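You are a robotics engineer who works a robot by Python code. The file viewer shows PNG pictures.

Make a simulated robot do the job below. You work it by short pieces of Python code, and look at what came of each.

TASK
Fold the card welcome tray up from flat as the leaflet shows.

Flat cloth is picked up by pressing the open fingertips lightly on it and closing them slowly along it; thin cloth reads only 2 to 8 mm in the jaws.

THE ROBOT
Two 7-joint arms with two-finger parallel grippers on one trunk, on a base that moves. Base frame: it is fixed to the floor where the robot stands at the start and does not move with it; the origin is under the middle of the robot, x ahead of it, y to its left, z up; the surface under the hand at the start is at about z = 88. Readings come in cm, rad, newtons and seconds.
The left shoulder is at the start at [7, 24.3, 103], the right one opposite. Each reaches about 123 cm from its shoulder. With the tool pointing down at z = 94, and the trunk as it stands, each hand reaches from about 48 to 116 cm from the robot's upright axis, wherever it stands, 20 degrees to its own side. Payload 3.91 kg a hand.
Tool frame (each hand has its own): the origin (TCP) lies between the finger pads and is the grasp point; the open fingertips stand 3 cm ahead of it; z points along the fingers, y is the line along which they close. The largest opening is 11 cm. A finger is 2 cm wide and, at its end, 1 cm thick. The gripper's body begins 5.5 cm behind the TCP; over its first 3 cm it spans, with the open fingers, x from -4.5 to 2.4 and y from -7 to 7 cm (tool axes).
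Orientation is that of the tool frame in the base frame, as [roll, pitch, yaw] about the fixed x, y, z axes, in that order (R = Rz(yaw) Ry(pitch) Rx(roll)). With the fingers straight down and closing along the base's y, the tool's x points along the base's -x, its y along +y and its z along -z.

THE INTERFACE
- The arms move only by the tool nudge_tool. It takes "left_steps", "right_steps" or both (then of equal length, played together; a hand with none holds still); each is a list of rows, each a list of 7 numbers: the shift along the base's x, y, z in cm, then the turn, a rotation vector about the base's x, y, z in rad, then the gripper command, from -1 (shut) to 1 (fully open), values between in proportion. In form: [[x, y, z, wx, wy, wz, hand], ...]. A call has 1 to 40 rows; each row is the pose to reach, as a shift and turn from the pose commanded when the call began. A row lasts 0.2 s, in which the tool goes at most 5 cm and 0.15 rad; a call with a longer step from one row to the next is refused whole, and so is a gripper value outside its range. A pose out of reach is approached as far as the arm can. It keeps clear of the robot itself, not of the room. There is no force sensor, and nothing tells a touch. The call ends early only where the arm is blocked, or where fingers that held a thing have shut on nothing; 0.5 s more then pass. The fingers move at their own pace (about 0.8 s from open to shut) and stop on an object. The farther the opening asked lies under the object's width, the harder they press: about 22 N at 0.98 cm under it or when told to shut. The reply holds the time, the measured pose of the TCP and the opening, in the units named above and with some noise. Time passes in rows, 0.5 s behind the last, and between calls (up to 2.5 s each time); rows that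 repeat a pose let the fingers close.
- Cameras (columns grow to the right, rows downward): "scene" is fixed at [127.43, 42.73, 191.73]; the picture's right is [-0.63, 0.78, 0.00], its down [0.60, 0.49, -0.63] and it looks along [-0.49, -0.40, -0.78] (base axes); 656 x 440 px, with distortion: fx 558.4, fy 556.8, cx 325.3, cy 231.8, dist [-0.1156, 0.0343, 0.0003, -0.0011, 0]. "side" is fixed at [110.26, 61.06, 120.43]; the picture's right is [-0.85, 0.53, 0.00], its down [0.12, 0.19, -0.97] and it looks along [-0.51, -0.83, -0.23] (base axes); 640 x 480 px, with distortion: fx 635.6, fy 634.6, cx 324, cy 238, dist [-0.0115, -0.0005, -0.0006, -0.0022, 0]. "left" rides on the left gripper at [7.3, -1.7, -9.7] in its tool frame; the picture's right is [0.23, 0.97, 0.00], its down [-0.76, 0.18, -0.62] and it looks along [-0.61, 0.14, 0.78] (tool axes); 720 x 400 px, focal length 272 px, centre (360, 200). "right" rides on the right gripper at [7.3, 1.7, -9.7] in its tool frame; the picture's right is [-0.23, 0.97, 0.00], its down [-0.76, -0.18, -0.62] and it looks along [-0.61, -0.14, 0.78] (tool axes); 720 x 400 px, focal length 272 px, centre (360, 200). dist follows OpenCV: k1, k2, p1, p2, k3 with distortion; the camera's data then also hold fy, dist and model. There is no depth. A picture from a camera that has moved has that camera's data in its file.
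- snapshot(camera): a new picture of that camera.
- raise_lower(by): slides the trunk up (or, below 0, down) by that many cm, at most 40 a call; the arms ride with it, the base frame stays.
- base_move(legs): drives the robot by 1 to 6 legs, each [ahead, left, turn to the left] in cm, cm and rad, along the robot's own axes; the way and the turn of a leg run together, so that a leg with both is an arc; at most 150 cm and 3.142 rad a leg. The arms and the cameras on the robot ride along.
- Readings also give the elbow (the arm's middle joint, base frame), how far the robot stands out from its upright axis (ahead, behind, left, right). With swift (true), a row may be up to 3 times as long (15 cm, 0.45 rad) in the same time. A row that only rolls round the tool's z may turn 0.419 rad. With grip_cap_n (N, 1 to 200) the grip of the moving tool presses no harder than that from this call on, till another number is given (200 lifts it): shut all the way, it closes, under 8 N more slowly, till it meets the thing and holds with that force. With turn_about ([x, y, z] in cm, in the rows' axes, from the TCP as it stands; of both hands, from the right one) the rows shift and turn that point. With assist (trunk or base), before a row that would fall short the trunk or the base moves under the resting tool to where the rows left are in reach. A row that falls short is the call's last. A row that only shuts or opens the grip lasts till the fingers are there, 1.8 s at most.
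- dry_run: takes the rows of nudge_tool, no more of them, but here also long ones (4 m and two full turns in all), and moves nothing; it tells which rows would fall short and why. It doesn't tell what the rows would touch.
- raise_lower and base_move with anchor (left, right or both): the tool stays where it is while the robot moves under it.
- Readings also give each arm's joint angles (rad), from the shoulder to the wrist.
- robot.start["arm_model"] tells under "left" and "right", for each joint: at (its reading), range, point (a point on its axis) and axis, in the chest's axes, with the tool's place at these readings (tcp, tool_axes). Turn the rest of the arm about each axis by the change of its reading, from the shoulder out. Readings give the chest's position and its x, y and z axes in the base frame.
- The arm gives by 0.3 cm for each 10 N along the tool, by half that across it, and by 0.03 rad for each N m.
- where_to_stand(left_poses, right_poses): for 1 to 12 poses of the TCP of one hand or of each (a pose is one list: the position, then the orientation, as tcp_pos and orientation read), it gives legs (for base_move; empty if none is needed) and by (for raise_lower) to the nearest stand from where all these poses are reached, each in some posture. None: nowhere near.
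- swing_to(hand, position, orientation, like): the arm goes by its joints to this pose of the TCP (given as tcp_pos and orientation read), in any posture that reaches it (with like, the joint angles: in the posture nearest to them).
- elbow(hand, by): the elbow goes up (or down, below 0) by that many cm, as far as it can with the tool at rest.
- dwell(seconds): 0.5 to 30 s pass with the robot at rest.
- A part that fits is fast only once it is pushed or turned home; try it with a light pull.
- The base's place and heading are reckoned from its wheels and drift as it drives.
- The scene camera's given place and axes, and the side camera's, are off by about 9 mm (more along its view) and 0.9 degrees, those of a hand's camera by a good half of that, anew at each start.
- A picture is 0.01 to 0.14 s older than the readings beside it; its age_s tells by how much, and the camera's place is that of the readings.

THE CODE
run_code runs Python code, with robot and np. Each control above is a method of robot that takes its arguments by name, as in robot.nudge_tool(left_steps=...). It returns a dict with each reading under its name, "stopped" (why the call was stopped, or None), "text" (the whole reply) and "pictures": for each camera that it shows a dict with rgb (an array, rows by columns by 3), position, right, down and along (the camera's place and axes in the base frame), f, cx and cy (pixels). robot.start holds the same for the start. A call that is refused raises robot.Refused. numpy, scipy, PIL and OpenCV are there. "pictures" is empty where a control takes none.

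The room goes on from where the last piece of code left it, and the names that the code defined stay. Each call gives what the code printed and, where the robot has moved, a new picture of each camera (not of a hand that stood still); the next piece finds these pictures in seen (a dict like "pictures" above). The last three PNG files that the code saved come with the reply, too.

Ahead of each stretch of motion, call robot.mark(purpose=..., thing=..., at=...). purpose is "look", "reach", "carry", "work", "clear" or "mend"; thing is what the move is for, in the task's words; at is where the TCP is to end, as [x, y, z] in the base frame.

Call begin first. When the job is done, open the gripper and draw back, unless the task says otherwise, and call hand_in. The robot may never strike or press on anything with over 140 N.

Request:
begin()

```text
The code runs in /workdir/runs/start0.
time: 0.0
left_tcp_pos: [61.12, 19.39, 117.72]
left_orientation: [3.141, -0.002, -3.14]
left_gripper_width: 11.01
left_joint angles: [1.834, 0.817, -1.178, 1.983, -1.145, 2.011, -1.843]
left_elbow: [45.0, 61.23, 114.5]
right_tcp_pos: [79.03, -29.45, 120.83]
right_orientation: [-3.141, 0.0, -3.141]
right_gripper_width: 10.99
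right_joint angles: [1.934, 0.784, -1.381, 1.529, -1.316, 2.014, -2.314]
right_elbow: [44.7, -60.21, 118.18]
trunk travel left (down, up): [-47.5, 46.5]
robot x, y, heading: [-0.23, 0.0, -0.004]
stands out: [85.7, 27.0, 70.4, 69.0]
chest position: [1.06, 0.05, 103.02]
chest axes: [[1.0, 0.0, -0.0096], [0.0, 1.0, 0.0003], [0.0096, -0.0003, 1.0]]
at 0 s; pictures: scene, right, left, side
```

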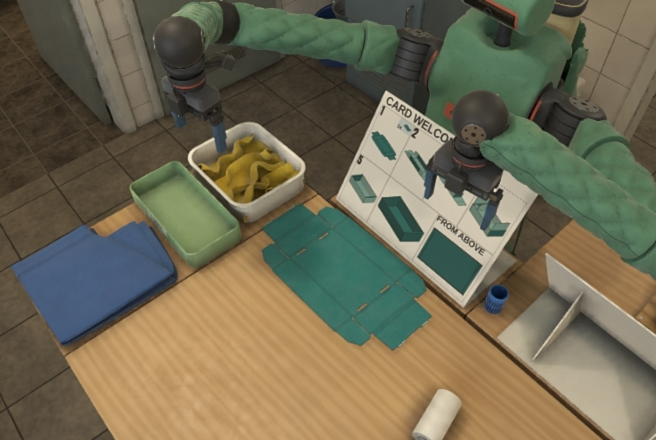

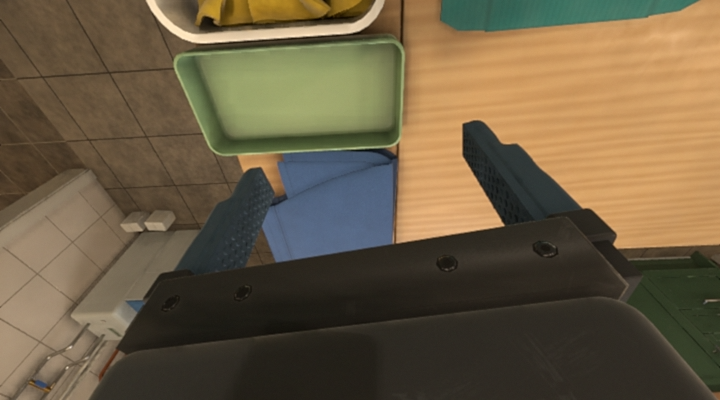

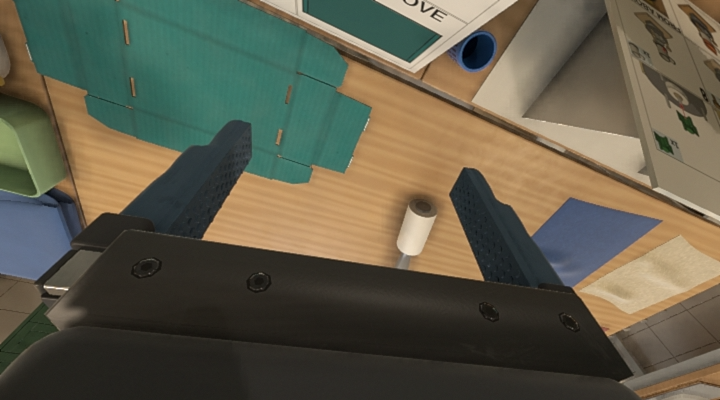

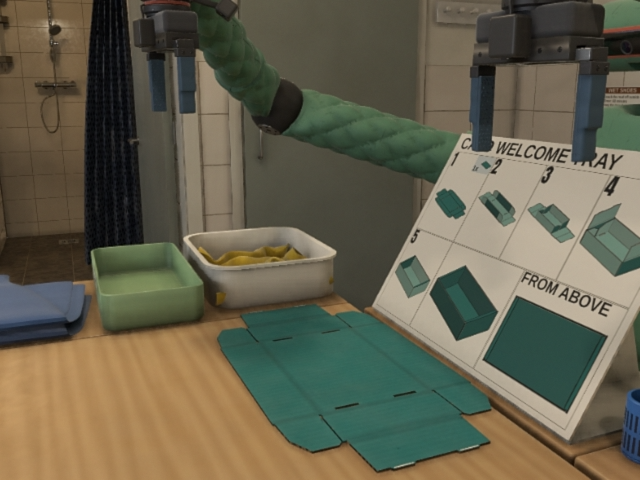

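```python
from PIL import Image
import cv2
print(robot.start.keys())
P=robot.start['pictures']
for k,v in P.items():
    print(k,{a:(b if a!='rgb' else b.shape) for a,b in v.items()})
def crop(img,box,s,name):
    im=Image.fromarray(img).crop(box); im=im.resize((int(im.width*s),int(im.height*s)),Image.LANCZOS); im.save(name)
crop(P['side']['rgb'],(370,120,640,440),4,'a.png')
crop(P['scene']['rgb'],(240,180,450,370),5,'b.png')
crop(P['left']['rgb'],(0,0,400,210),3.2,'c.png')
print(robot.start['arm_model'])
```

```text
dict_keys(['stopped', 'text', 'time', 'left_tcp_pos', 'left_orientation', 'left_gripper_width', 'left_joint angles', 'left_elbow', 'right_tcp_pos', 'right_orientation', 'right_gripper_width', 'right_joint angles', 'right_elbow', 'trunk travel left (down, up)', 'robot x, y, heading', 'stands out', 'chest position', 'chest axes', 'pictures', 'arm_model'])
scene {'position': array([127.43,  42.73, 191.73]), 'right': array([-0.6297,  0.7768,  0.    ]), 'down': array([ 0.6047,  0.4902, -0.6278]), 'along': array([-0.4877, -0.3953, -0.7784]), 'f': 558.4, 'cx': 325.3, 'cy': 231.8, 'fy': 556.8, 'dist': array([-0.1156,  0.0343,  0.0003, -0.0011,  0.    ]), 'model': 'radial', 'age_s': 0.024, 'rgb': (440, 656, 3)}
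right {'position': array([ 71.92, -27.6 , 130.68]), 'right': array([2.281e-01, 9.736e-01, 7.000e-04]), 'down': array([ 0.7615, -0.1789,  0.623 ]), 'along': array([ 0.6068, -0.1416, -0.7822]), 'f': 271.9, 'cx': 360.0, 'cy': 200.0, 'age_s': 0.038, 'rgb': (400, 720, 3)}
left {'position': array([ 53.84,  17.62, 127.66]), 'right': array([-0.2269,  0.9739,  0.0021]), 'down': array([0.7628, 0.1764, 0.6221]), 'along': array([ 0.6055,  0.1427, -0.7829]), 'f': 271.9, 'cx': 360.0, 'cy': 200.0, 'age_s': 0.038, 'rgb': (400, 720, 3)}
side {'position': array([110.26,  61.06, 120.43]), 'right': array([-0.8496,  0.5274,  0.    ]), 'down': array([ 0.1208,  0.1946, -0.9734]), 'along': array([-0.5134, -0.827 , -0.2291]), 'f': 635.6, 'cx': 324.0, 'cy': 238.0, 'fy': 634.6, 'dist': array([-0.0115, -0.0005, -0.0006, -0.0022,  0.    ]), 'model': 'radial', 'age_s': 0.022, 'rgb': (480, 640, 3)}
{'left': {'at': [1.83382, 0.81716, -1.17845, 1.98269, -1.14494, 2.01044, -1.84324], 'range': [[-1.15192, 2.96706], [-0.40143, 2.56563], [-2.56563, 2.56563], [0.03491, 2.51327], [-2.86234, 2.86234], [-2.00713, 2.00713], [-3.00197, 3.00197]], 'point': [[6.01, 15.61, 0.13], [6.01, 24.28, 0.13], [16.71, 36.11, 3.11], [43.68, 61.37, 12.12], [50.52, 48.99, 20.43], [58.54, 19.42, 35.03], [58.64, 19.41, 29.53]], 'axis': [[0.0, -1.0, 0.0003], [-0.2692, 0.0003, 0.9631], [-0.6591, -0.7292, -0.184], [0.5172, -0.2618, -0.8148], [-0.2365, 0.8712, -0.4301], [0.9627, 0.2699, 0.0174], [-0.0181, 0.0001, 0.9998]], 'slides': [False, False, False, False, False, False, False], 'tcp': [58.89, 19.41, 16.03], 'tool_axes': [[-0.9998, -0.0009, -0.0181], [-0.0009, 1.0, -0.0001], [0.0181, -0.0001, -0.9998]]}, 'right': {'at': [1.93452, 0.78418, -1.38108, 1.52908, -1.31563, 2.01324, -2.31466], 'range': [[-1.15192, 2.96706], [-0.40143, 2.56563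], [-2.56563, 2.56563], [0.03491, 2.51327], [-2.86234, 2.86234], [-2.00713, 2.00713], [-3.00197, 3.00197]], 'point': [[6.01, -15.56, 0.14], [6.01, -24.22, 0.14], [16.71, -35.68, 4.33], [43.81, -59.83, 15.7], [55.81, -51.93, 23.6], [76.32, -29.35, 38.5], [76.42, -29.35, 33.0]], 'axis': [[0.0, -1.0, 0.0003], [0.3646, -0.0002, -0.9312], [0.6592, -0.7062, 0.2583], [-0.4822, -0.1333, 0.8659], [0.6041, 0.6653, 0.4388], [-0.7357, 0.6772, -0.014], [0.0183, -0.0007, -0.9998]], 'slides': [False, False, False, False, False, False, False], 'tcp': [76.66, -29.36, 19.5], 'tool_axes': [[-0.9998, 0.0, -0.0183], [0.0, 1.0, -0.0007], [0.0183, -0.0007, -0.9998]]}}
at 0 s; pictures: a.png, b.png, c.png
```

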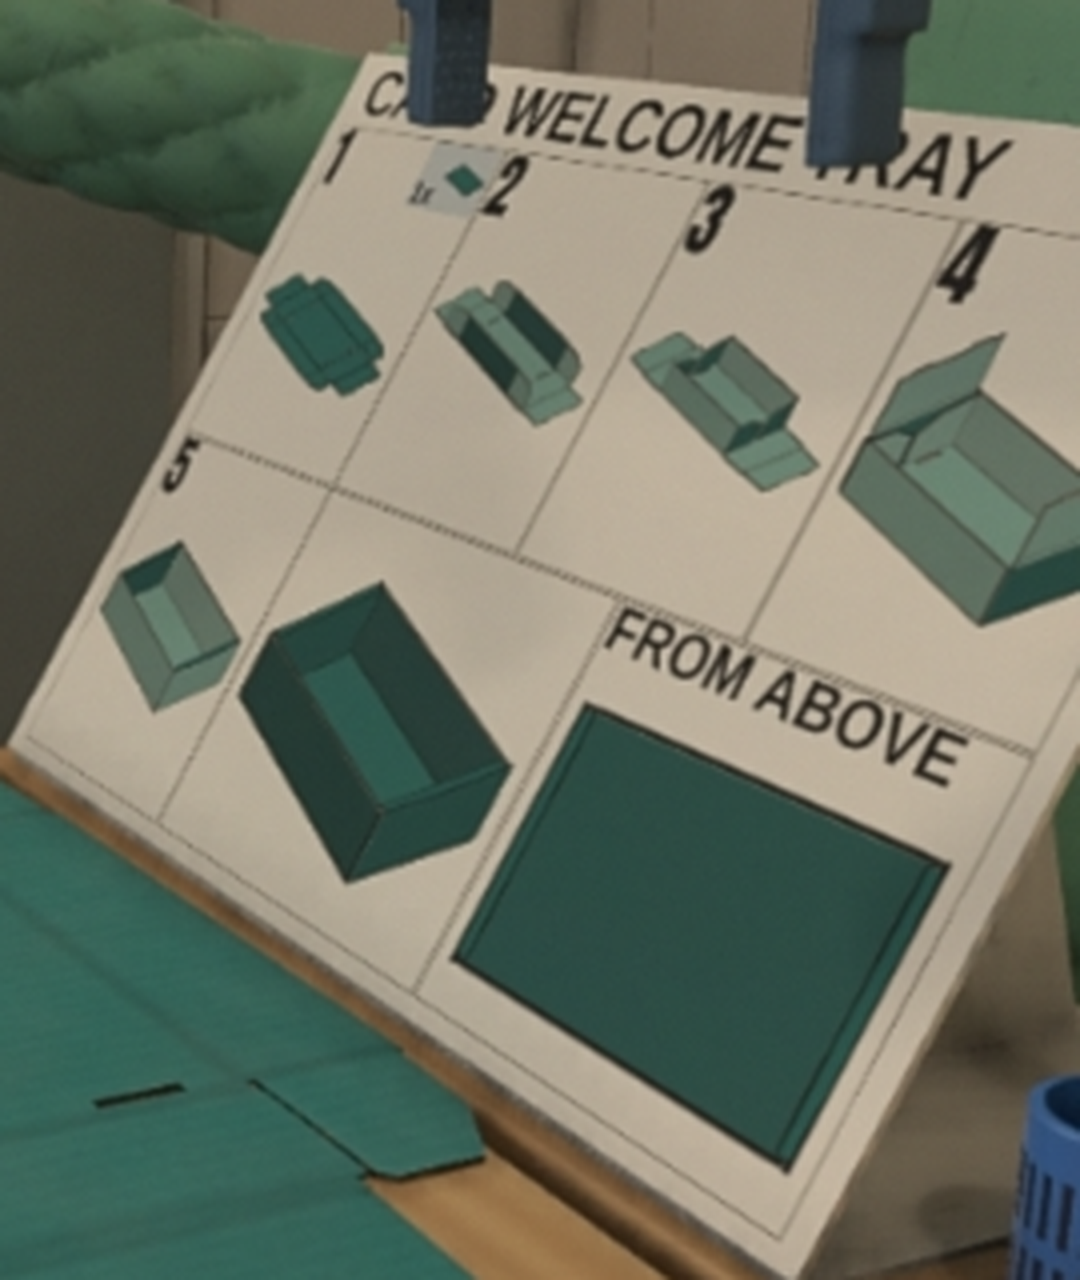

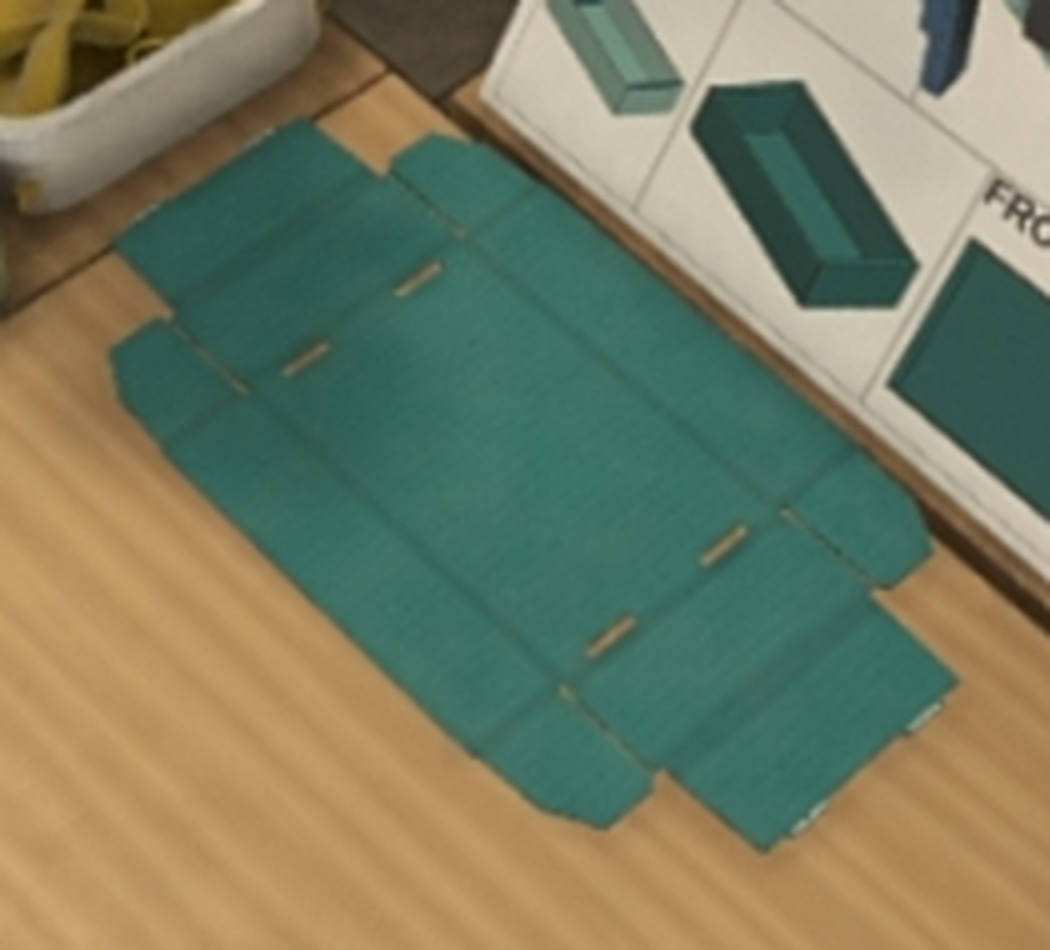

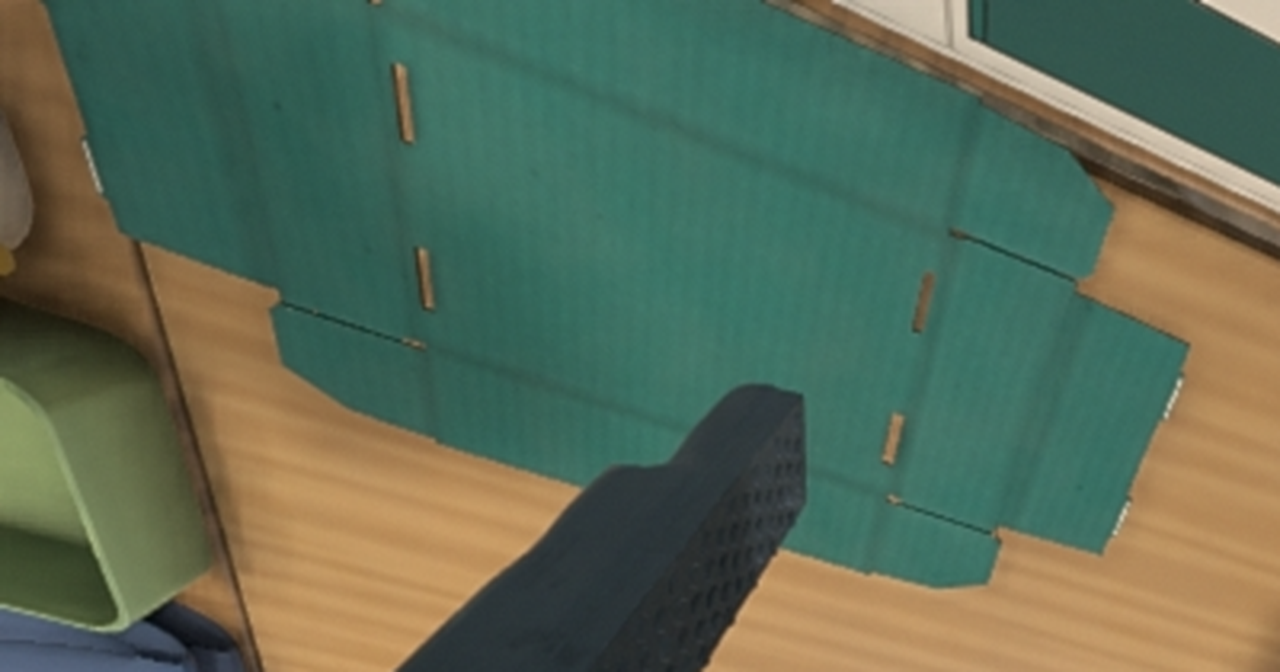

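```python
from PIL import ImageDraw
def proj(c,X):
    X=np.atleast_2d(np.array(X,float)); d=X-c['position']
    x=d@c['right']; y=d@c['down']; z=d@c['along']
    x=x/z; y=y/z
    if 'dist' in c and c['dist'] is not None:
        k1,k2,p1,p2,k3=c['dist']; r2=x*x+y*y; s=1+k1*r2+k2*r2*r2+k3*r2**3
        x,y=x*s+2*p1*x*y+p2*(r2+2*x*x), y*s+p1*(r2+2*y*y)+2*p2*x*y
    return np.stack([c['cx']+c['f']*x,c['cy']+c.get('fy',c['f'])*y],1)
def ray(c,uv):
    x=(uv[0]-c['cx'])/c['f']; y=(uv[1]-c['cy'])/c.get('fy',c['f'])
    if 'dist' in c and c['dist'] is not None:
        K=np.array([[c['f'],0,c['cx']],[0,c.get('fy',c['f']),c['cy']],[0,0,1]])
        x,y=cv2.undistortPointsIter(np.array([[uv]],float),K,np.array(c['dist'],float),None,None,(3,50,1e-9))[0,0]
    d=c['along']+x*c['right']+y*c['down']; return d/np.linalg.norm(d)
def onz(c,uv,z=88.):
    d=ray(c,uv); return c['position']+d*(z-c['position'][2])/d[2]
def tri(obs):
    A=np.zeros((3,3));b=np.zeros(3)
    for c,uv in obs:
        d=ray(c,uv);M=np.eye(3)-np.outer(d,d);A+=M;b+=M@c['position']
    X=np.linalg.solve(A,b); return X,[np.round(proj(c,X)[0]-uv,1) for c,uv in obs]
def rect(c,z=88.,xr=(30,90),yr=(-40,35),s=14,name=None,grid=True):
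    # picture: up = +x, left=+y
    xs=np.arange(xr[1],xr[0],-1/s); ys=np.arange(yr[1],yr[0],-1/s)
    X,Y=np.meshgrid(xs,ys,indexing='ij')
    uv=proj(c,np.stack([X.ravel(),Y.ravel(),np.full(X.size,z)],1)).astype(np.float32)
    im=cv2.remap(c['rgb'],uv[:,0].reshape(X.shape),uv[:,1].reshape(X.shape),cv2.INTER_CUBIC)
    im=Image.fromarray(im);d=ImageDraw.Draw(im,'RGBA')
    if grid:
        for x in range(int(np.ceil(xr[0]/5)*5),int(xr[1])+1,5):
            d.line([(0,(xr[1]-x)*s),(im.width,(xr[1]-x)*s)],fill=(255,255,255,50)); d.text((2,(xr[1]-x)*s),str(x),fill=(255,255,0))
        for y in range(int(np.ceil(yr[0]/5)*5),int(yr[1])+1,5):
            d.line([((yr[1]-y)*s,0),((yr[1]-y)*s,im.height)],fill=(255,255,255,50)); d.text(((yr[1]-y)*s,2),str(y),fill=(255,255,0))
    if name: im.save(name)
    return im
rect(P['scene'],name='a.png');rect(P['side'],name='b.png');rect(P['left'],name='c.png')
```

```text
at 0 s; pictures: a.png, b.png, c.png
```

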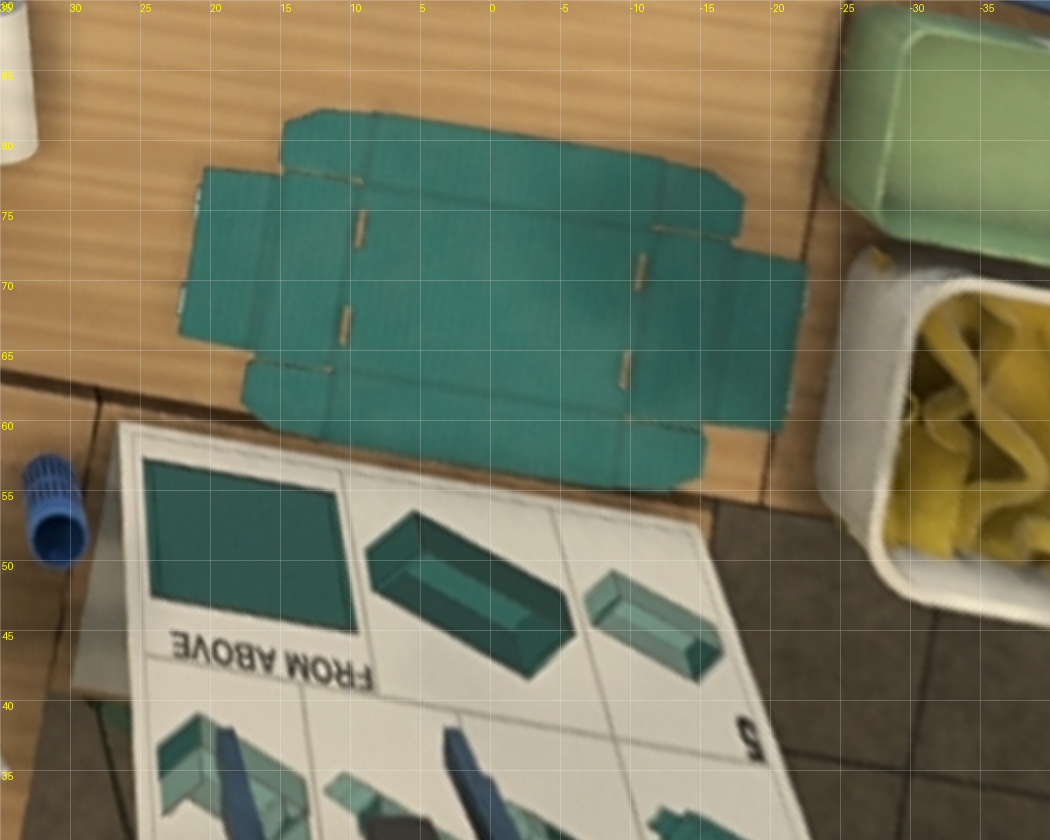

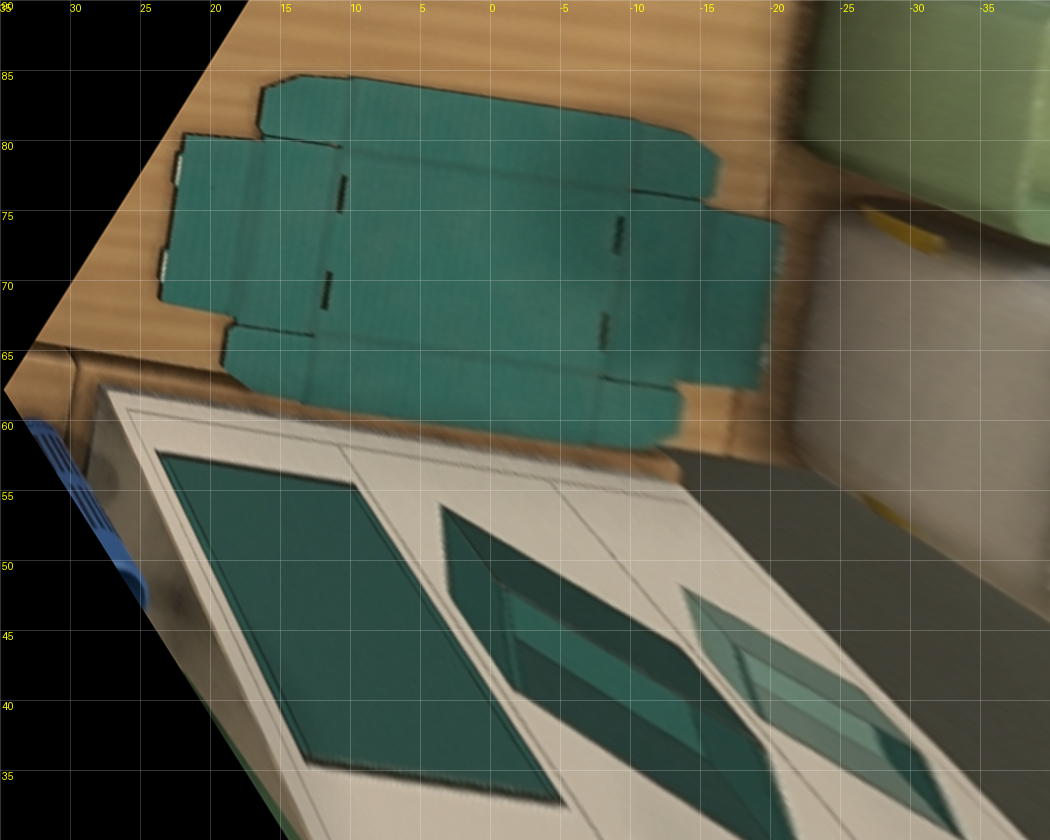

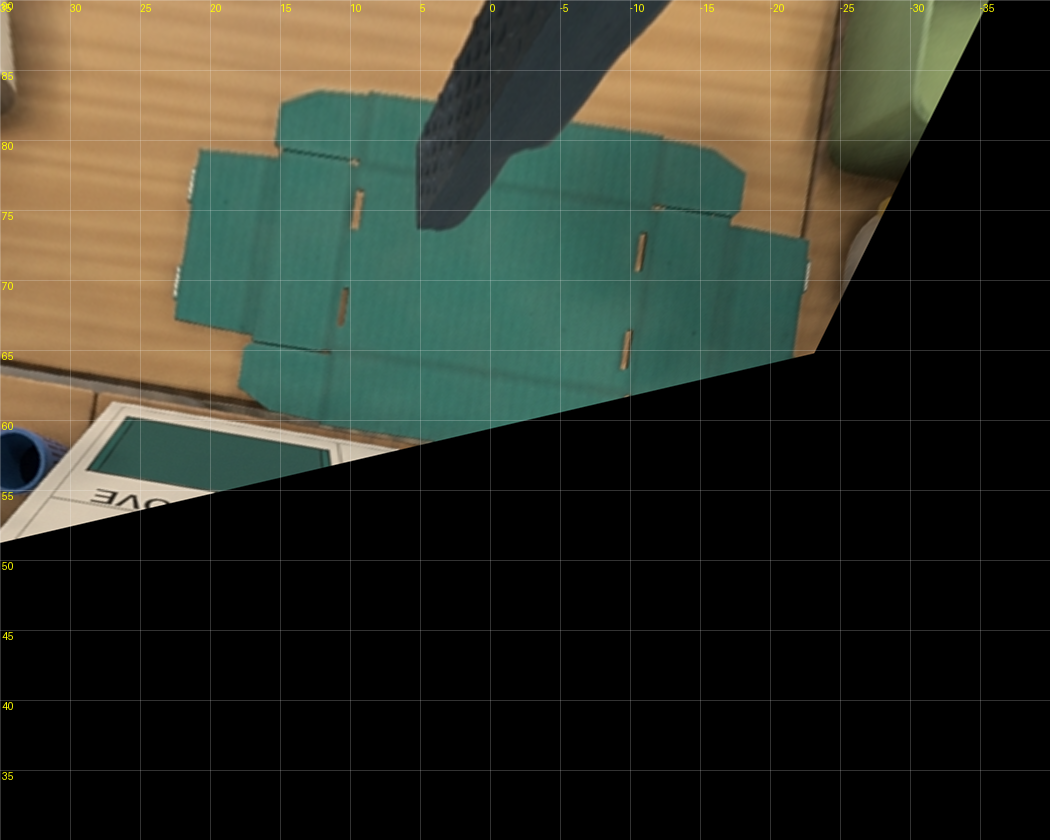

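```python
def snap(cam,n=1):
    ims=[]
    for i in range(n):
        r=robot.snapshot(camera=cam); c=r['pictures'][cam]; ims.append(c['rgb'].astype(float))
    c=dict(c); c['rgb']=np.clip(np.mean(ims,0),0,255).astype(np.uint8); c['r']={k:v for k,v in r.items() if k!='pictures'}
    return c
S0={k:snap(k,4) for k in ['scene','side','left','right']}
print(S0['left']['r'])
crop(S0['side']['rgb'],(200,290,510,480),4.5,'a.png')
rect(S0['scene'],xr=(30,130),yr=(-60,60),s=9,name='b.png')
crop(S0['right']['rgb'],(0,0,720,400),2,'c.png')
```

```text
{'stopped': None, 'text': 'taken', 'taken': ''}
at 0 s; pictures: a.png, b.png, c.png
```

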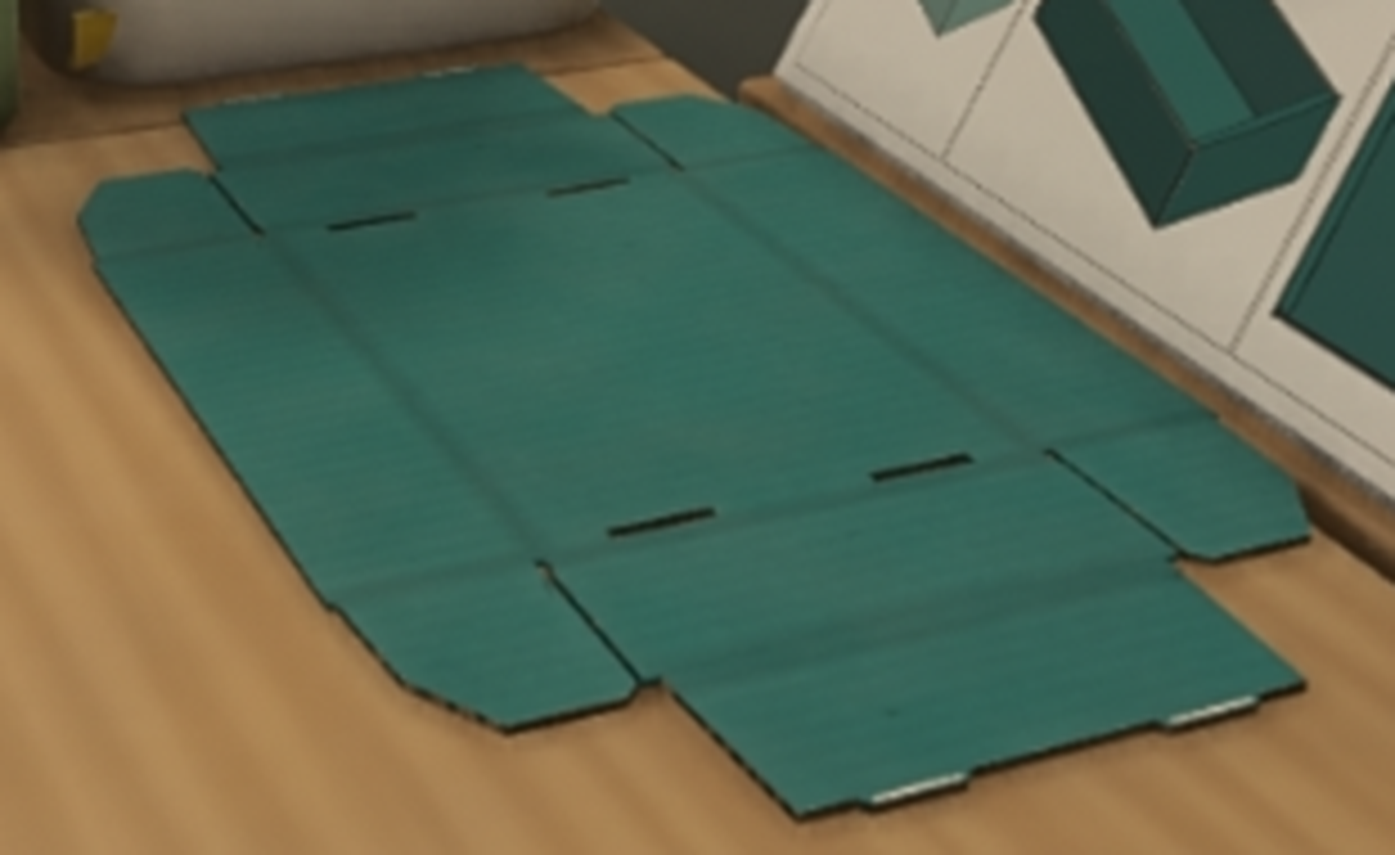

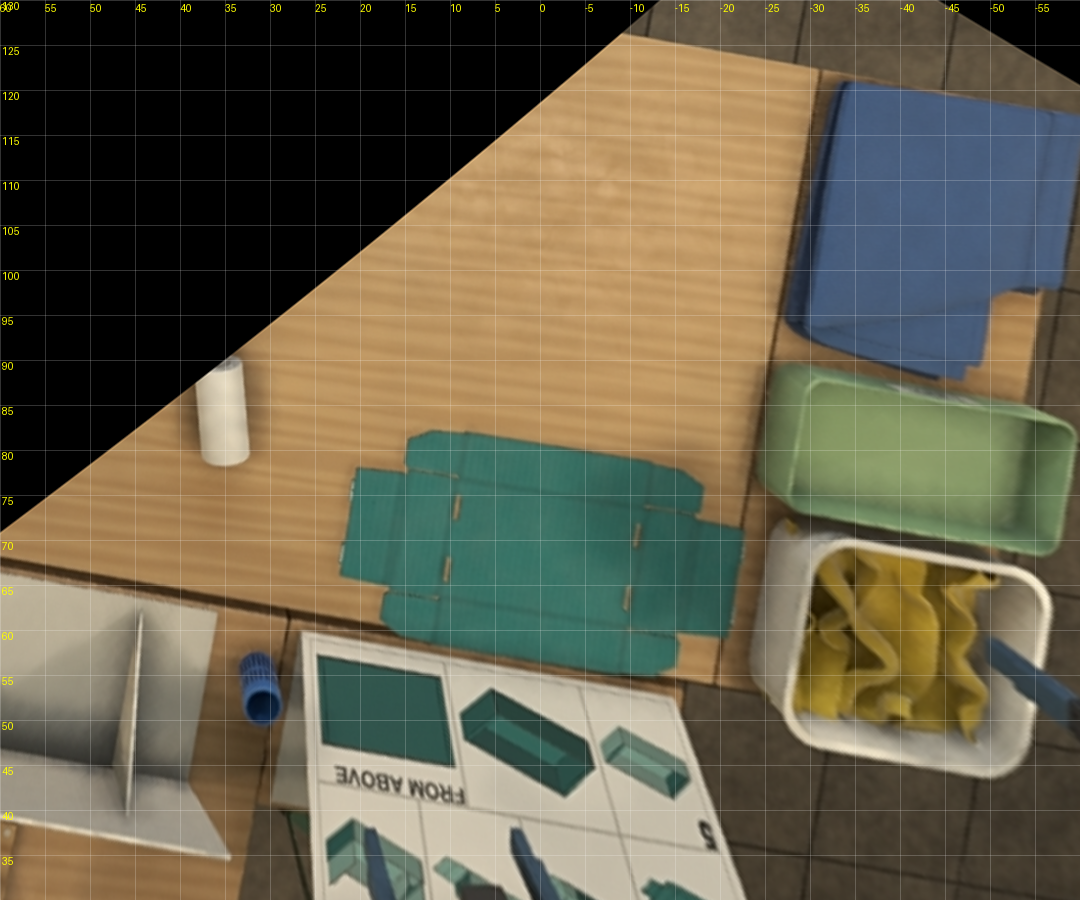

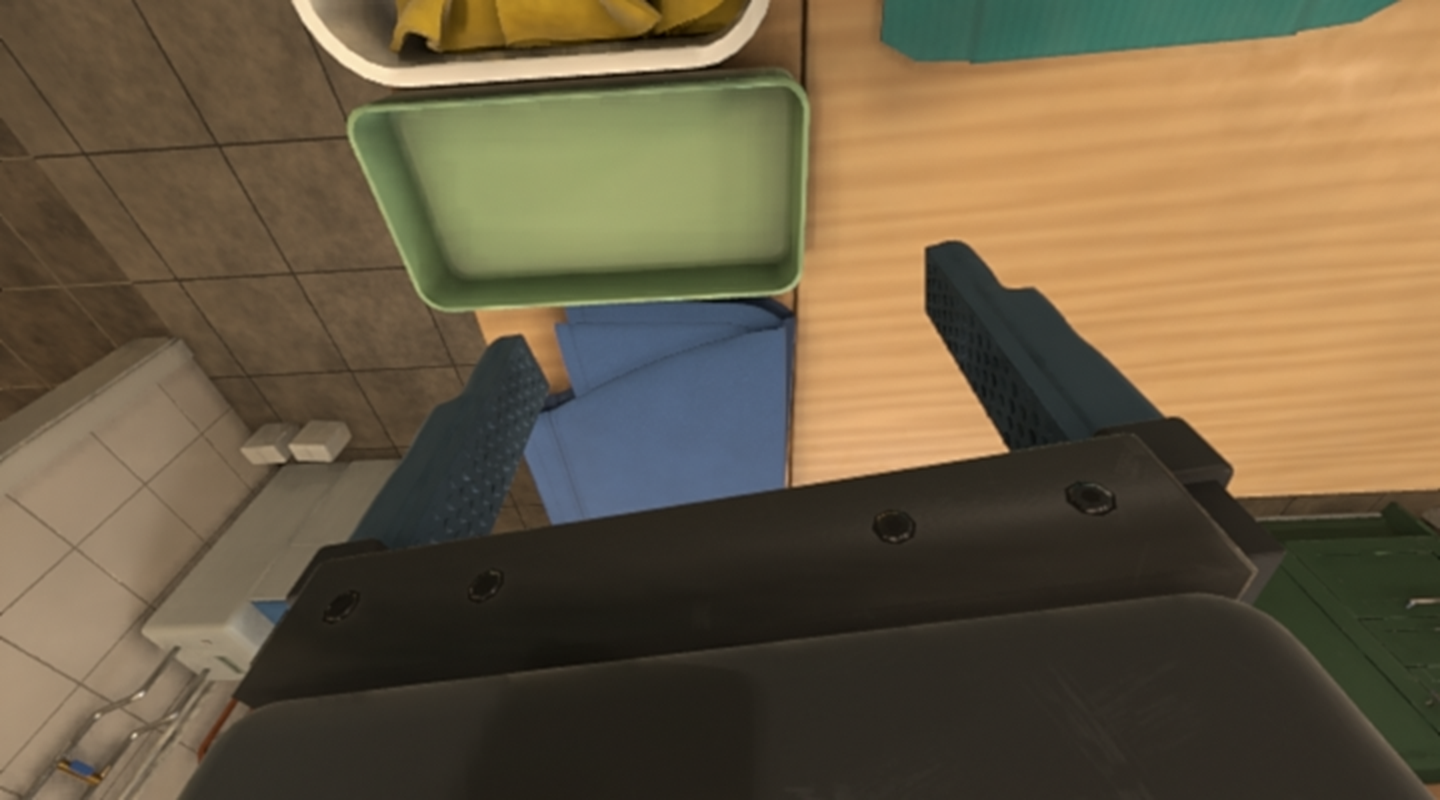

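```python
from scipy.spatial.transform import Rotation as Rot
st=robot.start
def pose(r,h): return np.array(r[h+'_tcp_pos'],float),Rot.from_euler('xyz',r[h+'_orientation']).as_matrix(),r[h+'_gripper_width']
def finger_lines(p,R,w):
    L=[]
    for s in (1,-1):
        c=[np.array([x,s*(w/2+y),3.]) for x,y in [(-1,0),(1,0),(1,1),(-1,1)]]
        for i in range(4):
            L.append((p+R@c[i],p+R@c[(i+1)%4])); L.append((p+R@c[i],p+R@(c[i]-[0,0,3])))
    return L
def view(c,box,s,name=None,lines=(),pts=(),col=(255,255,0),gain=1.0):
    im=Image.fromarray(np.clip(c['rgb']*gain,0,255).astype(np.uint8)).crop(box); im=im.resize((int(im.width*s),int(im.height*s)),Image.BICUBIC); d=ImageDraw.Draw(im)
    f=lambda X:tuple((proj(c,X)[0]+0.5-box[:2])*s)
    for a,b in lines:
        if (np.array(a)-c['position'])@c['along']>1 and (np.array(b)-c['position'])@c['along']>1: d.line([f(a),f(b)],fill=col)
    for p in pts:
        u,v=f(p); d.ellipse([u-3,v-3,u+3,v+3],outline=(255,0,0))
    if name: im.save(name)
    return im
def hcat(ims,name):
    W=sum(i.width for i in ims);H=max(i.height for i in ims);o=Image.new('RGB',(W,H));x=0
    for i in ims:o.paste(i,(x,0));x+=i.width
    if name: o.save(name)
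    return o
FL=finger_lines(*pose(st,'left'))+finger_lines(*pose(st,'right'))
hcat([view(S0['side'],(130,60,210,130),7,lines=FL,gain=1.5),view(S0['side'],(460,100,620,180),7,lines=FL,gain=1.5)],'a.png')
hcat([view(S0['scene'],(165,100,245,170),8,lines=FL,gain=1.5),view(S0['scene'],(410,165,510,245),8,lines=FL,gain=1.5)],'b.png')
hcat([view(S0['left'],(200,100,520,250),3,lines=FL[:16],gain=1.5),view(S0['right'],(200,100,520,250),3,lines=FL[16:],gain=1.5)],'c.png')
```

```text
at 0 s; pictures: a.png, b.png, c.png
```

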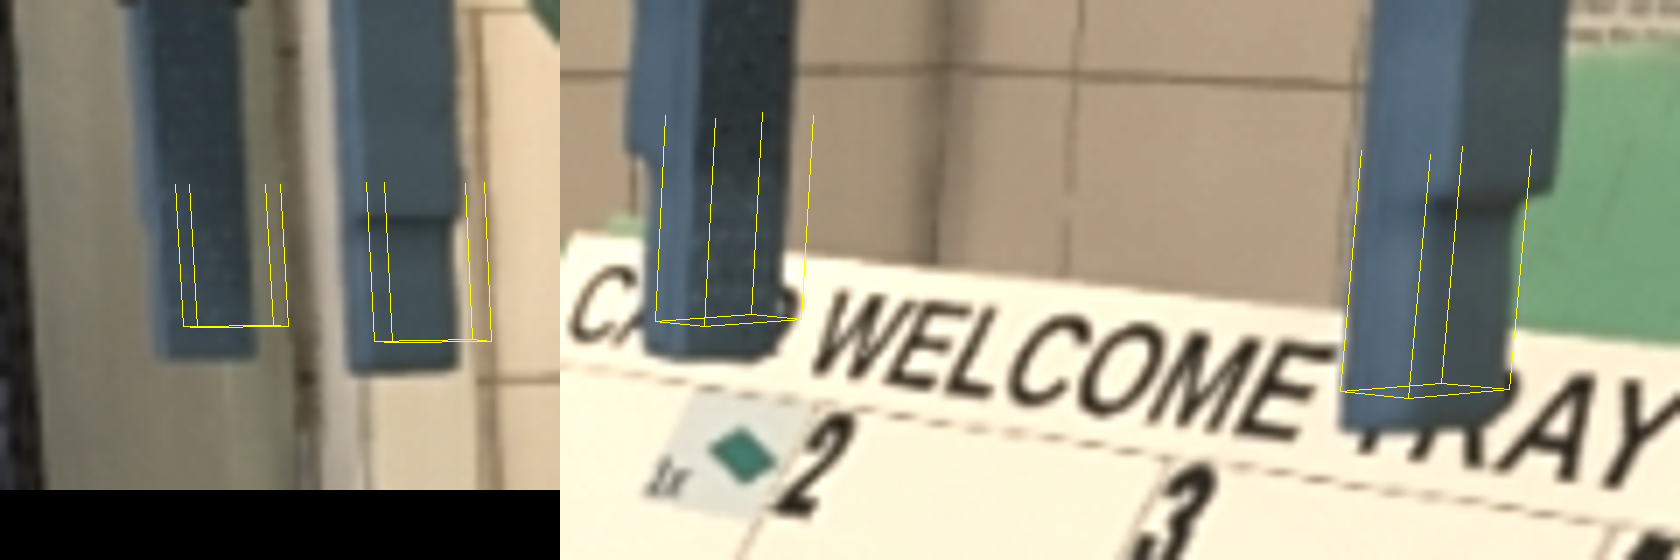

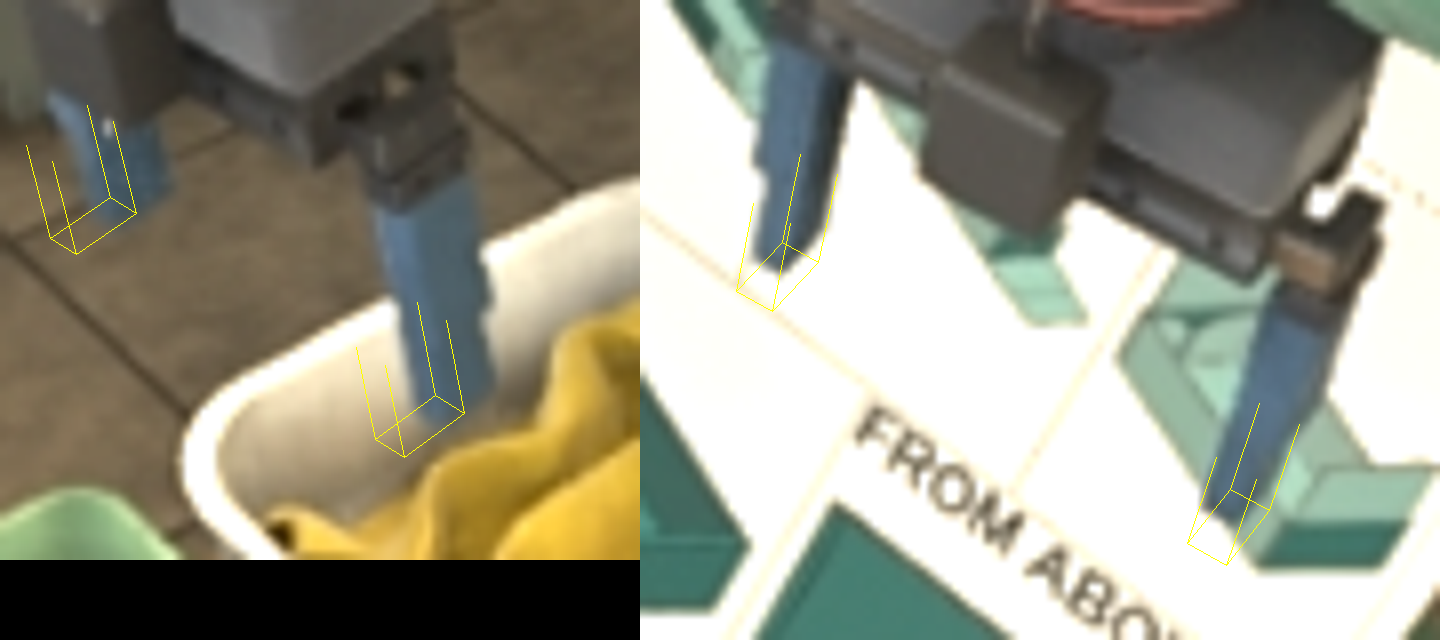

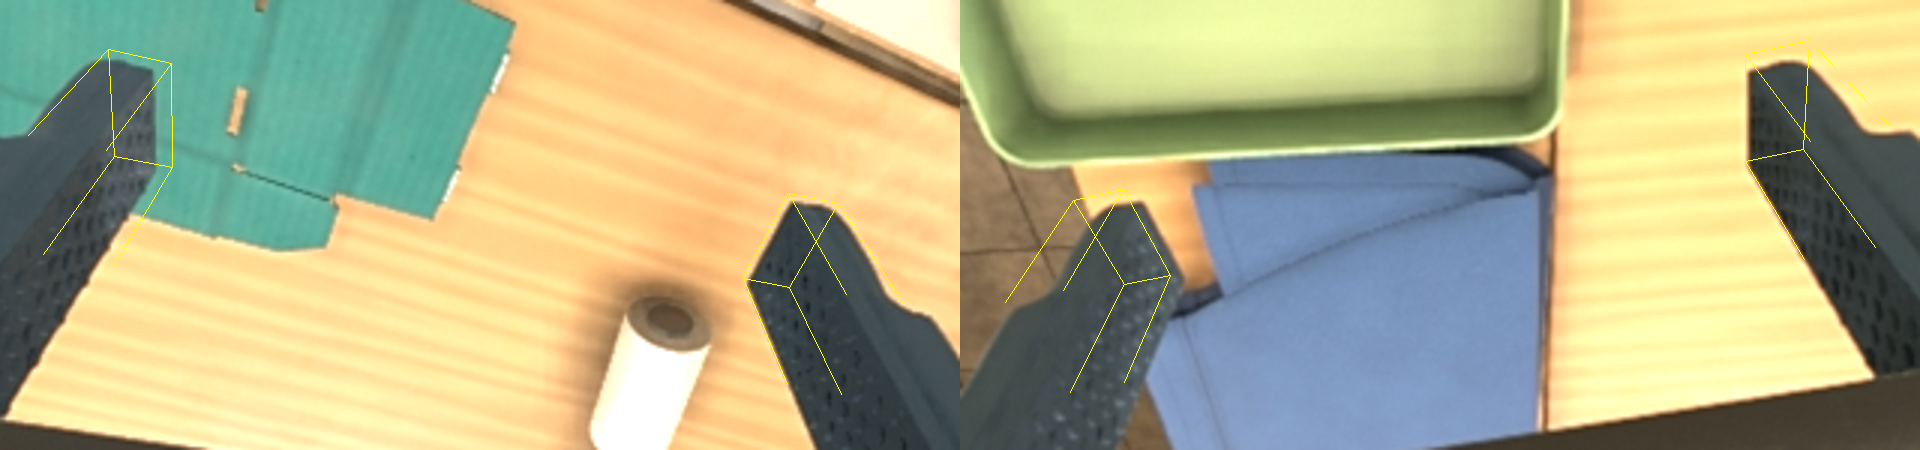

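```python
from scipy.optimize import least_squares
def cuv(o,s,p): return np.array([o[0]+p[0]/s-0.5,o[1]+p[1]/s-0.5])
O={'scene':((240,180),5),'side':((200,290),4.5),'left':((0,0),3.2),'right':((0,0),2)}
# name,(sx far=+1, sy left=+1)
card_obs=[('slot',-1,-1,dict(scene=(418,279),side=(587,187),left=(403,103))),
('slot',1,-1,dict(scene=(306,358),side=(372,221),left=(425,279))),
('slot',-1,1,dict(scene=(723,545),side=(921,468),left=(923,302))),
('slot',1,1,dict(scene=(611,637),side=(662,522),left=(893,439))),
('iw',-1,1,dict(scene=(958,682),side=(1304,682),left=(1189,345))),
('iw',1,1,dict(scene=(766,851),side=(800,815),left=(1102,553))),
('iw',1,-1,dict(scene=(113,243),side=(184,109),left=(122,233))),
('iw',-1,-1,dict(scene=(308,116),side=(520,64))),
('slit',-1,1,dict(scene=(782,510),side=(1048,451),left=(951,232))),
('slit',1,1,dict(scene=(561,687),side=(540,562),left=(887,497))),
('slit',1,-1,dict(scene=(246,390),side=(263,234),left=(425,346))),
('slit',-1,-1,dict(scene=(464,236),side=(682,168))),
('step',1,-1,dict(scene=(163,449),side=(95,265),left=(436,442),right=(972,63))),
('step',1,1,dict(scene=(474,752),side=(328,605),left=(871,574),right=(1296,35))),
('step',-1,1,dict(side=(1216,414),left=(979,97))),
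('e1',1,-1,dict(scene=(109,355),side=(98,184),left=(282,364),right=(882,40))),
('e2',1,-1,dict(scene=(122,400),side=(78,217),left=(350,408),right=(912,60))),
('e2',1,1,dict(scene=(545,808),side=(404,682),left=(935,588),right=(1360,21))),
('e1',1,1,dict(scene=(606,828),side=(508,725),left=(989,583))),
('e1',-1,1,dict(scene=(932,548),side=(1308,535),left=(1114,207))),
]
names=['slot','iw','slit','step','e1','e2']
def tipc(h,s,yy=0.5):
    p,R,w=pose(st,h); return p+R@np.array([0,s*(w/2+yy),3.])
fix_obs=[]
for cam,sc,offs in [('side',7,[(-29,34),(-29,32),(-17,35),(-5,37)]),('scene',8,[(37,-31),(32,-33),(9,-34),(10,-37)])]:
    for (h,s),o in zip([('right',-1),('right',1),('left',-1),('left',1)],offs):
        X=tipc(h,s); fix_obs.append((cam,S0[cam],X,proj(S0[cam],X)[0]+np.array(o)/sc,0.7))
for h,s,o in [('left',-1,(-17,4)),('left',1,(1,5)),('right',-1,(16,9)),('right',1,(3,10))]:
    X=tipc(h,s,0); fix_obs.append((h,S0[h],X,proj(S0[h],X)[0]+np.array(o)/3,1.5))
cams=['scene','side','left','right']
def corr(c,d):
    B=np.stack([c['right'],c['down'],c['along']],1); c2=dict(c)
    c2['position']=c['position']+B@d[:3]; B2=B@Rot.from_rotvec(d[3:]).as_matrix()
    c2['right'],c2['down'],c2['along']=B2.T; return c2
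def res(x):
    D={k:x[6*i:6*i+6] for i,k in enumerate(cams)}; cx,cy,yaw,z=x[24:28]; dims=dict(zip(names,x[28:].reshape(-1,2)))
    r=[]
    for k in cams:
        f=1 if k in('scene','side') else 0.55
        r+=list(D[k]/(np.array([.5,.5,.9,.01,.01,.01])*f))
    Rz=Rot.from_euler('z',yaw).as_matrix()
    for n,sx,sy,ob in card_obs:
        X=np.array([cx,cy,z])+Rz@np.array([sx*dims[n][0],sy*dims[n][1],0])
        for k,p in ob.items(): r+=list((proj(corr(S0[k],D[k]),X)[0]-cuv(*O[k],p))/0.5)
    for k,c,X,uv,sg in fix_obs: r+=list((proj(corr(c,D[k]),X)[0]-uv)/sg)
    r.append((z-88.2)/0.6)
    return np.array(r)
x0=np.r_[np.zeros(24),70,0,0.15,88.2,3.5,10,6,22,6.8,10.5,11.8,10.5,10,16,11.5,14]
sol=least_squares(res,x0,loss='soft_l1'); x=sol.x
np.set_printoptions(precision=3,suppress=True,linewidth=150)
print(x[:24].reshape(4,6),x[24:28],dict(zip(names,x[28:].reshape(-1,2))),np.sqrt(np.mean(sol.fun**2)))
print(np.sqrt(np.diag(np.linalg.inv(sol.jac.T@sol.jac)))[24:]); print(sol.fun[-25:])
CAL={k:x[6*i:6*i+6] for i,k in enumerate(cams)}
```

```text
[[ 0.258  0.509 -1.287 -0.003 -0.008 -0.001]
 [ 0.276 -0.512  0.722  0.002  0.001  0.002]
 [ 0.216 -0.163  0.296 -0.005 -0.006  0.002]
 [-0.24  -0.062 -0.34   0.004  0.005  0.001]] [70.04   0.052 -0.152 88.061] {'slot': array([ 3.51, 10.17]), 'iw': array([ 6.039, 21.836]), 'slit': array([ 6.832, 10.589]), 'step': array([11.917, 10.526]), 'e1': array([10.14 , 16.684]), 'e2': array([11.467, 14.228])} 0.7671228972479577
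[0.073 0.069 0.002 0.09  0.026 0.034 0.032 0.052 0.033 0.04  0.039 0.035 0.04  0.041 0.043 0.048]
[-0.134 -1.33  -0.28  -0.587  0.486 -0.362 -0.446  0.079  0.527  1.084  0.643  0.875  1.098  0.22  -0.077  0.182  0.527 -0.31  -0.375 -0.459 -0.492
 -0.197 -0.468  0.313 -0.232]
at 0 s; pictures: none, as the robot has not moved
```

```python
C0=np.array([x[24],x[25],x[26]]); ZT=x[27]
def cc(k,c): return corr(c,CAL[k])
def W(u,v,h=0.,C=None):
    C=CARD if C is None else C
    c,s=np.cos(C[2]),np.sin(C[2]); return np.array([C[0]+c*u-s*v,C[1]+s*u+c*v,ZT+h])
def Lc(X,C=None):
    C=CARD if C is None else C
    c,s=np.cos(C[2]),np.sin(C[2]); d=np.array(X)-[C[0],C[1],ZT]; return np.array([c*d[0]+s*d[1],-s*d[0]+c*d[1],d[2]])
CARD=C0.copy()
def rectc(c,h=0,ur=(-18,16),vr=(-28,26),s=25,name=None,step=2,gain=1.3):
    us=np.arange(ur[1],ur[0],-1/s); vs=np.arange(vr[1],vr[0],-1/s)
    U,V=np.meshgrid(us,vs,indexing='ij')
    uv=proj(c,W(U.ravel(),V.ravel(),np.full(U.size,h)).T).astype(np.float32)
    im=cv2.remap(np.clip(c['rgb']*gain,0,255).astype(np.uint8),uv[:,0].reshape(U.shape),uv[:,1].reshape(U.shape),cv2.INTER_CUBIC)
    im=Image.fromarray(im);d=ImageDraw.Draw(im,'RGBA')
    for a in range(int(np.ceil(ur[0]/step)*step),int(ur[1])+1,step):
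        d.line([(0,(ur[1]-a)*s),(im.width,(ur[1]-a)*s)],fill=(255,255,255,35)); d.text((2,(ur[1]-a)*s),str(a),fill=(255,255,0))
    for a in range(int(np.ceil(vr[0]/step)*step),int(vr[1])+1,step):
        d.line([((vr[1]-a)*s,0),((vr[1]-a)*s,im.height)],fill=(255,255,255,35)); d.text(((vr[1]-a)*s,2),str(a),fill=(255,255,0))
    if name: im.save(name)
    return im
K0={k:cc(k,S0[k]) for k in cams}
rectc(K0['left'],name='a.png'); rectc(K0['side'],name='b.png'); rectc(K0['scene'],name='c.png')
for n,a,b in [('leaflet top right',(386,91),(461,133)),('leaflet bottom right',(336,199),(372.5,306.5)),('leaflet bottom left',(464,307),(570,441))]:
    X,e=tri([(K0['scene'],a),(K0['side'],b)]); print(n,X,Lc(X),e)
```

```text
leaflet top right [ 39.768 -11.674 114.346] [-28.143 -16.181  26.285] [array([-0.4,  0.2]), array([ 0.7, -0.2])]
leaflet bottom right [ 54.208 -14.283  88.259] [-13.474 -16.57    0.198] [array([-0.1,  0.1]), array([ 0.2, -0. ])]
leaflet bottom left [61.335 27.058 88.355] [-12.699  25.374   0.294] [array([0., 0.]), array([0., 0.])]
at 0 s; pictures: a.png, b.png, c.png
```

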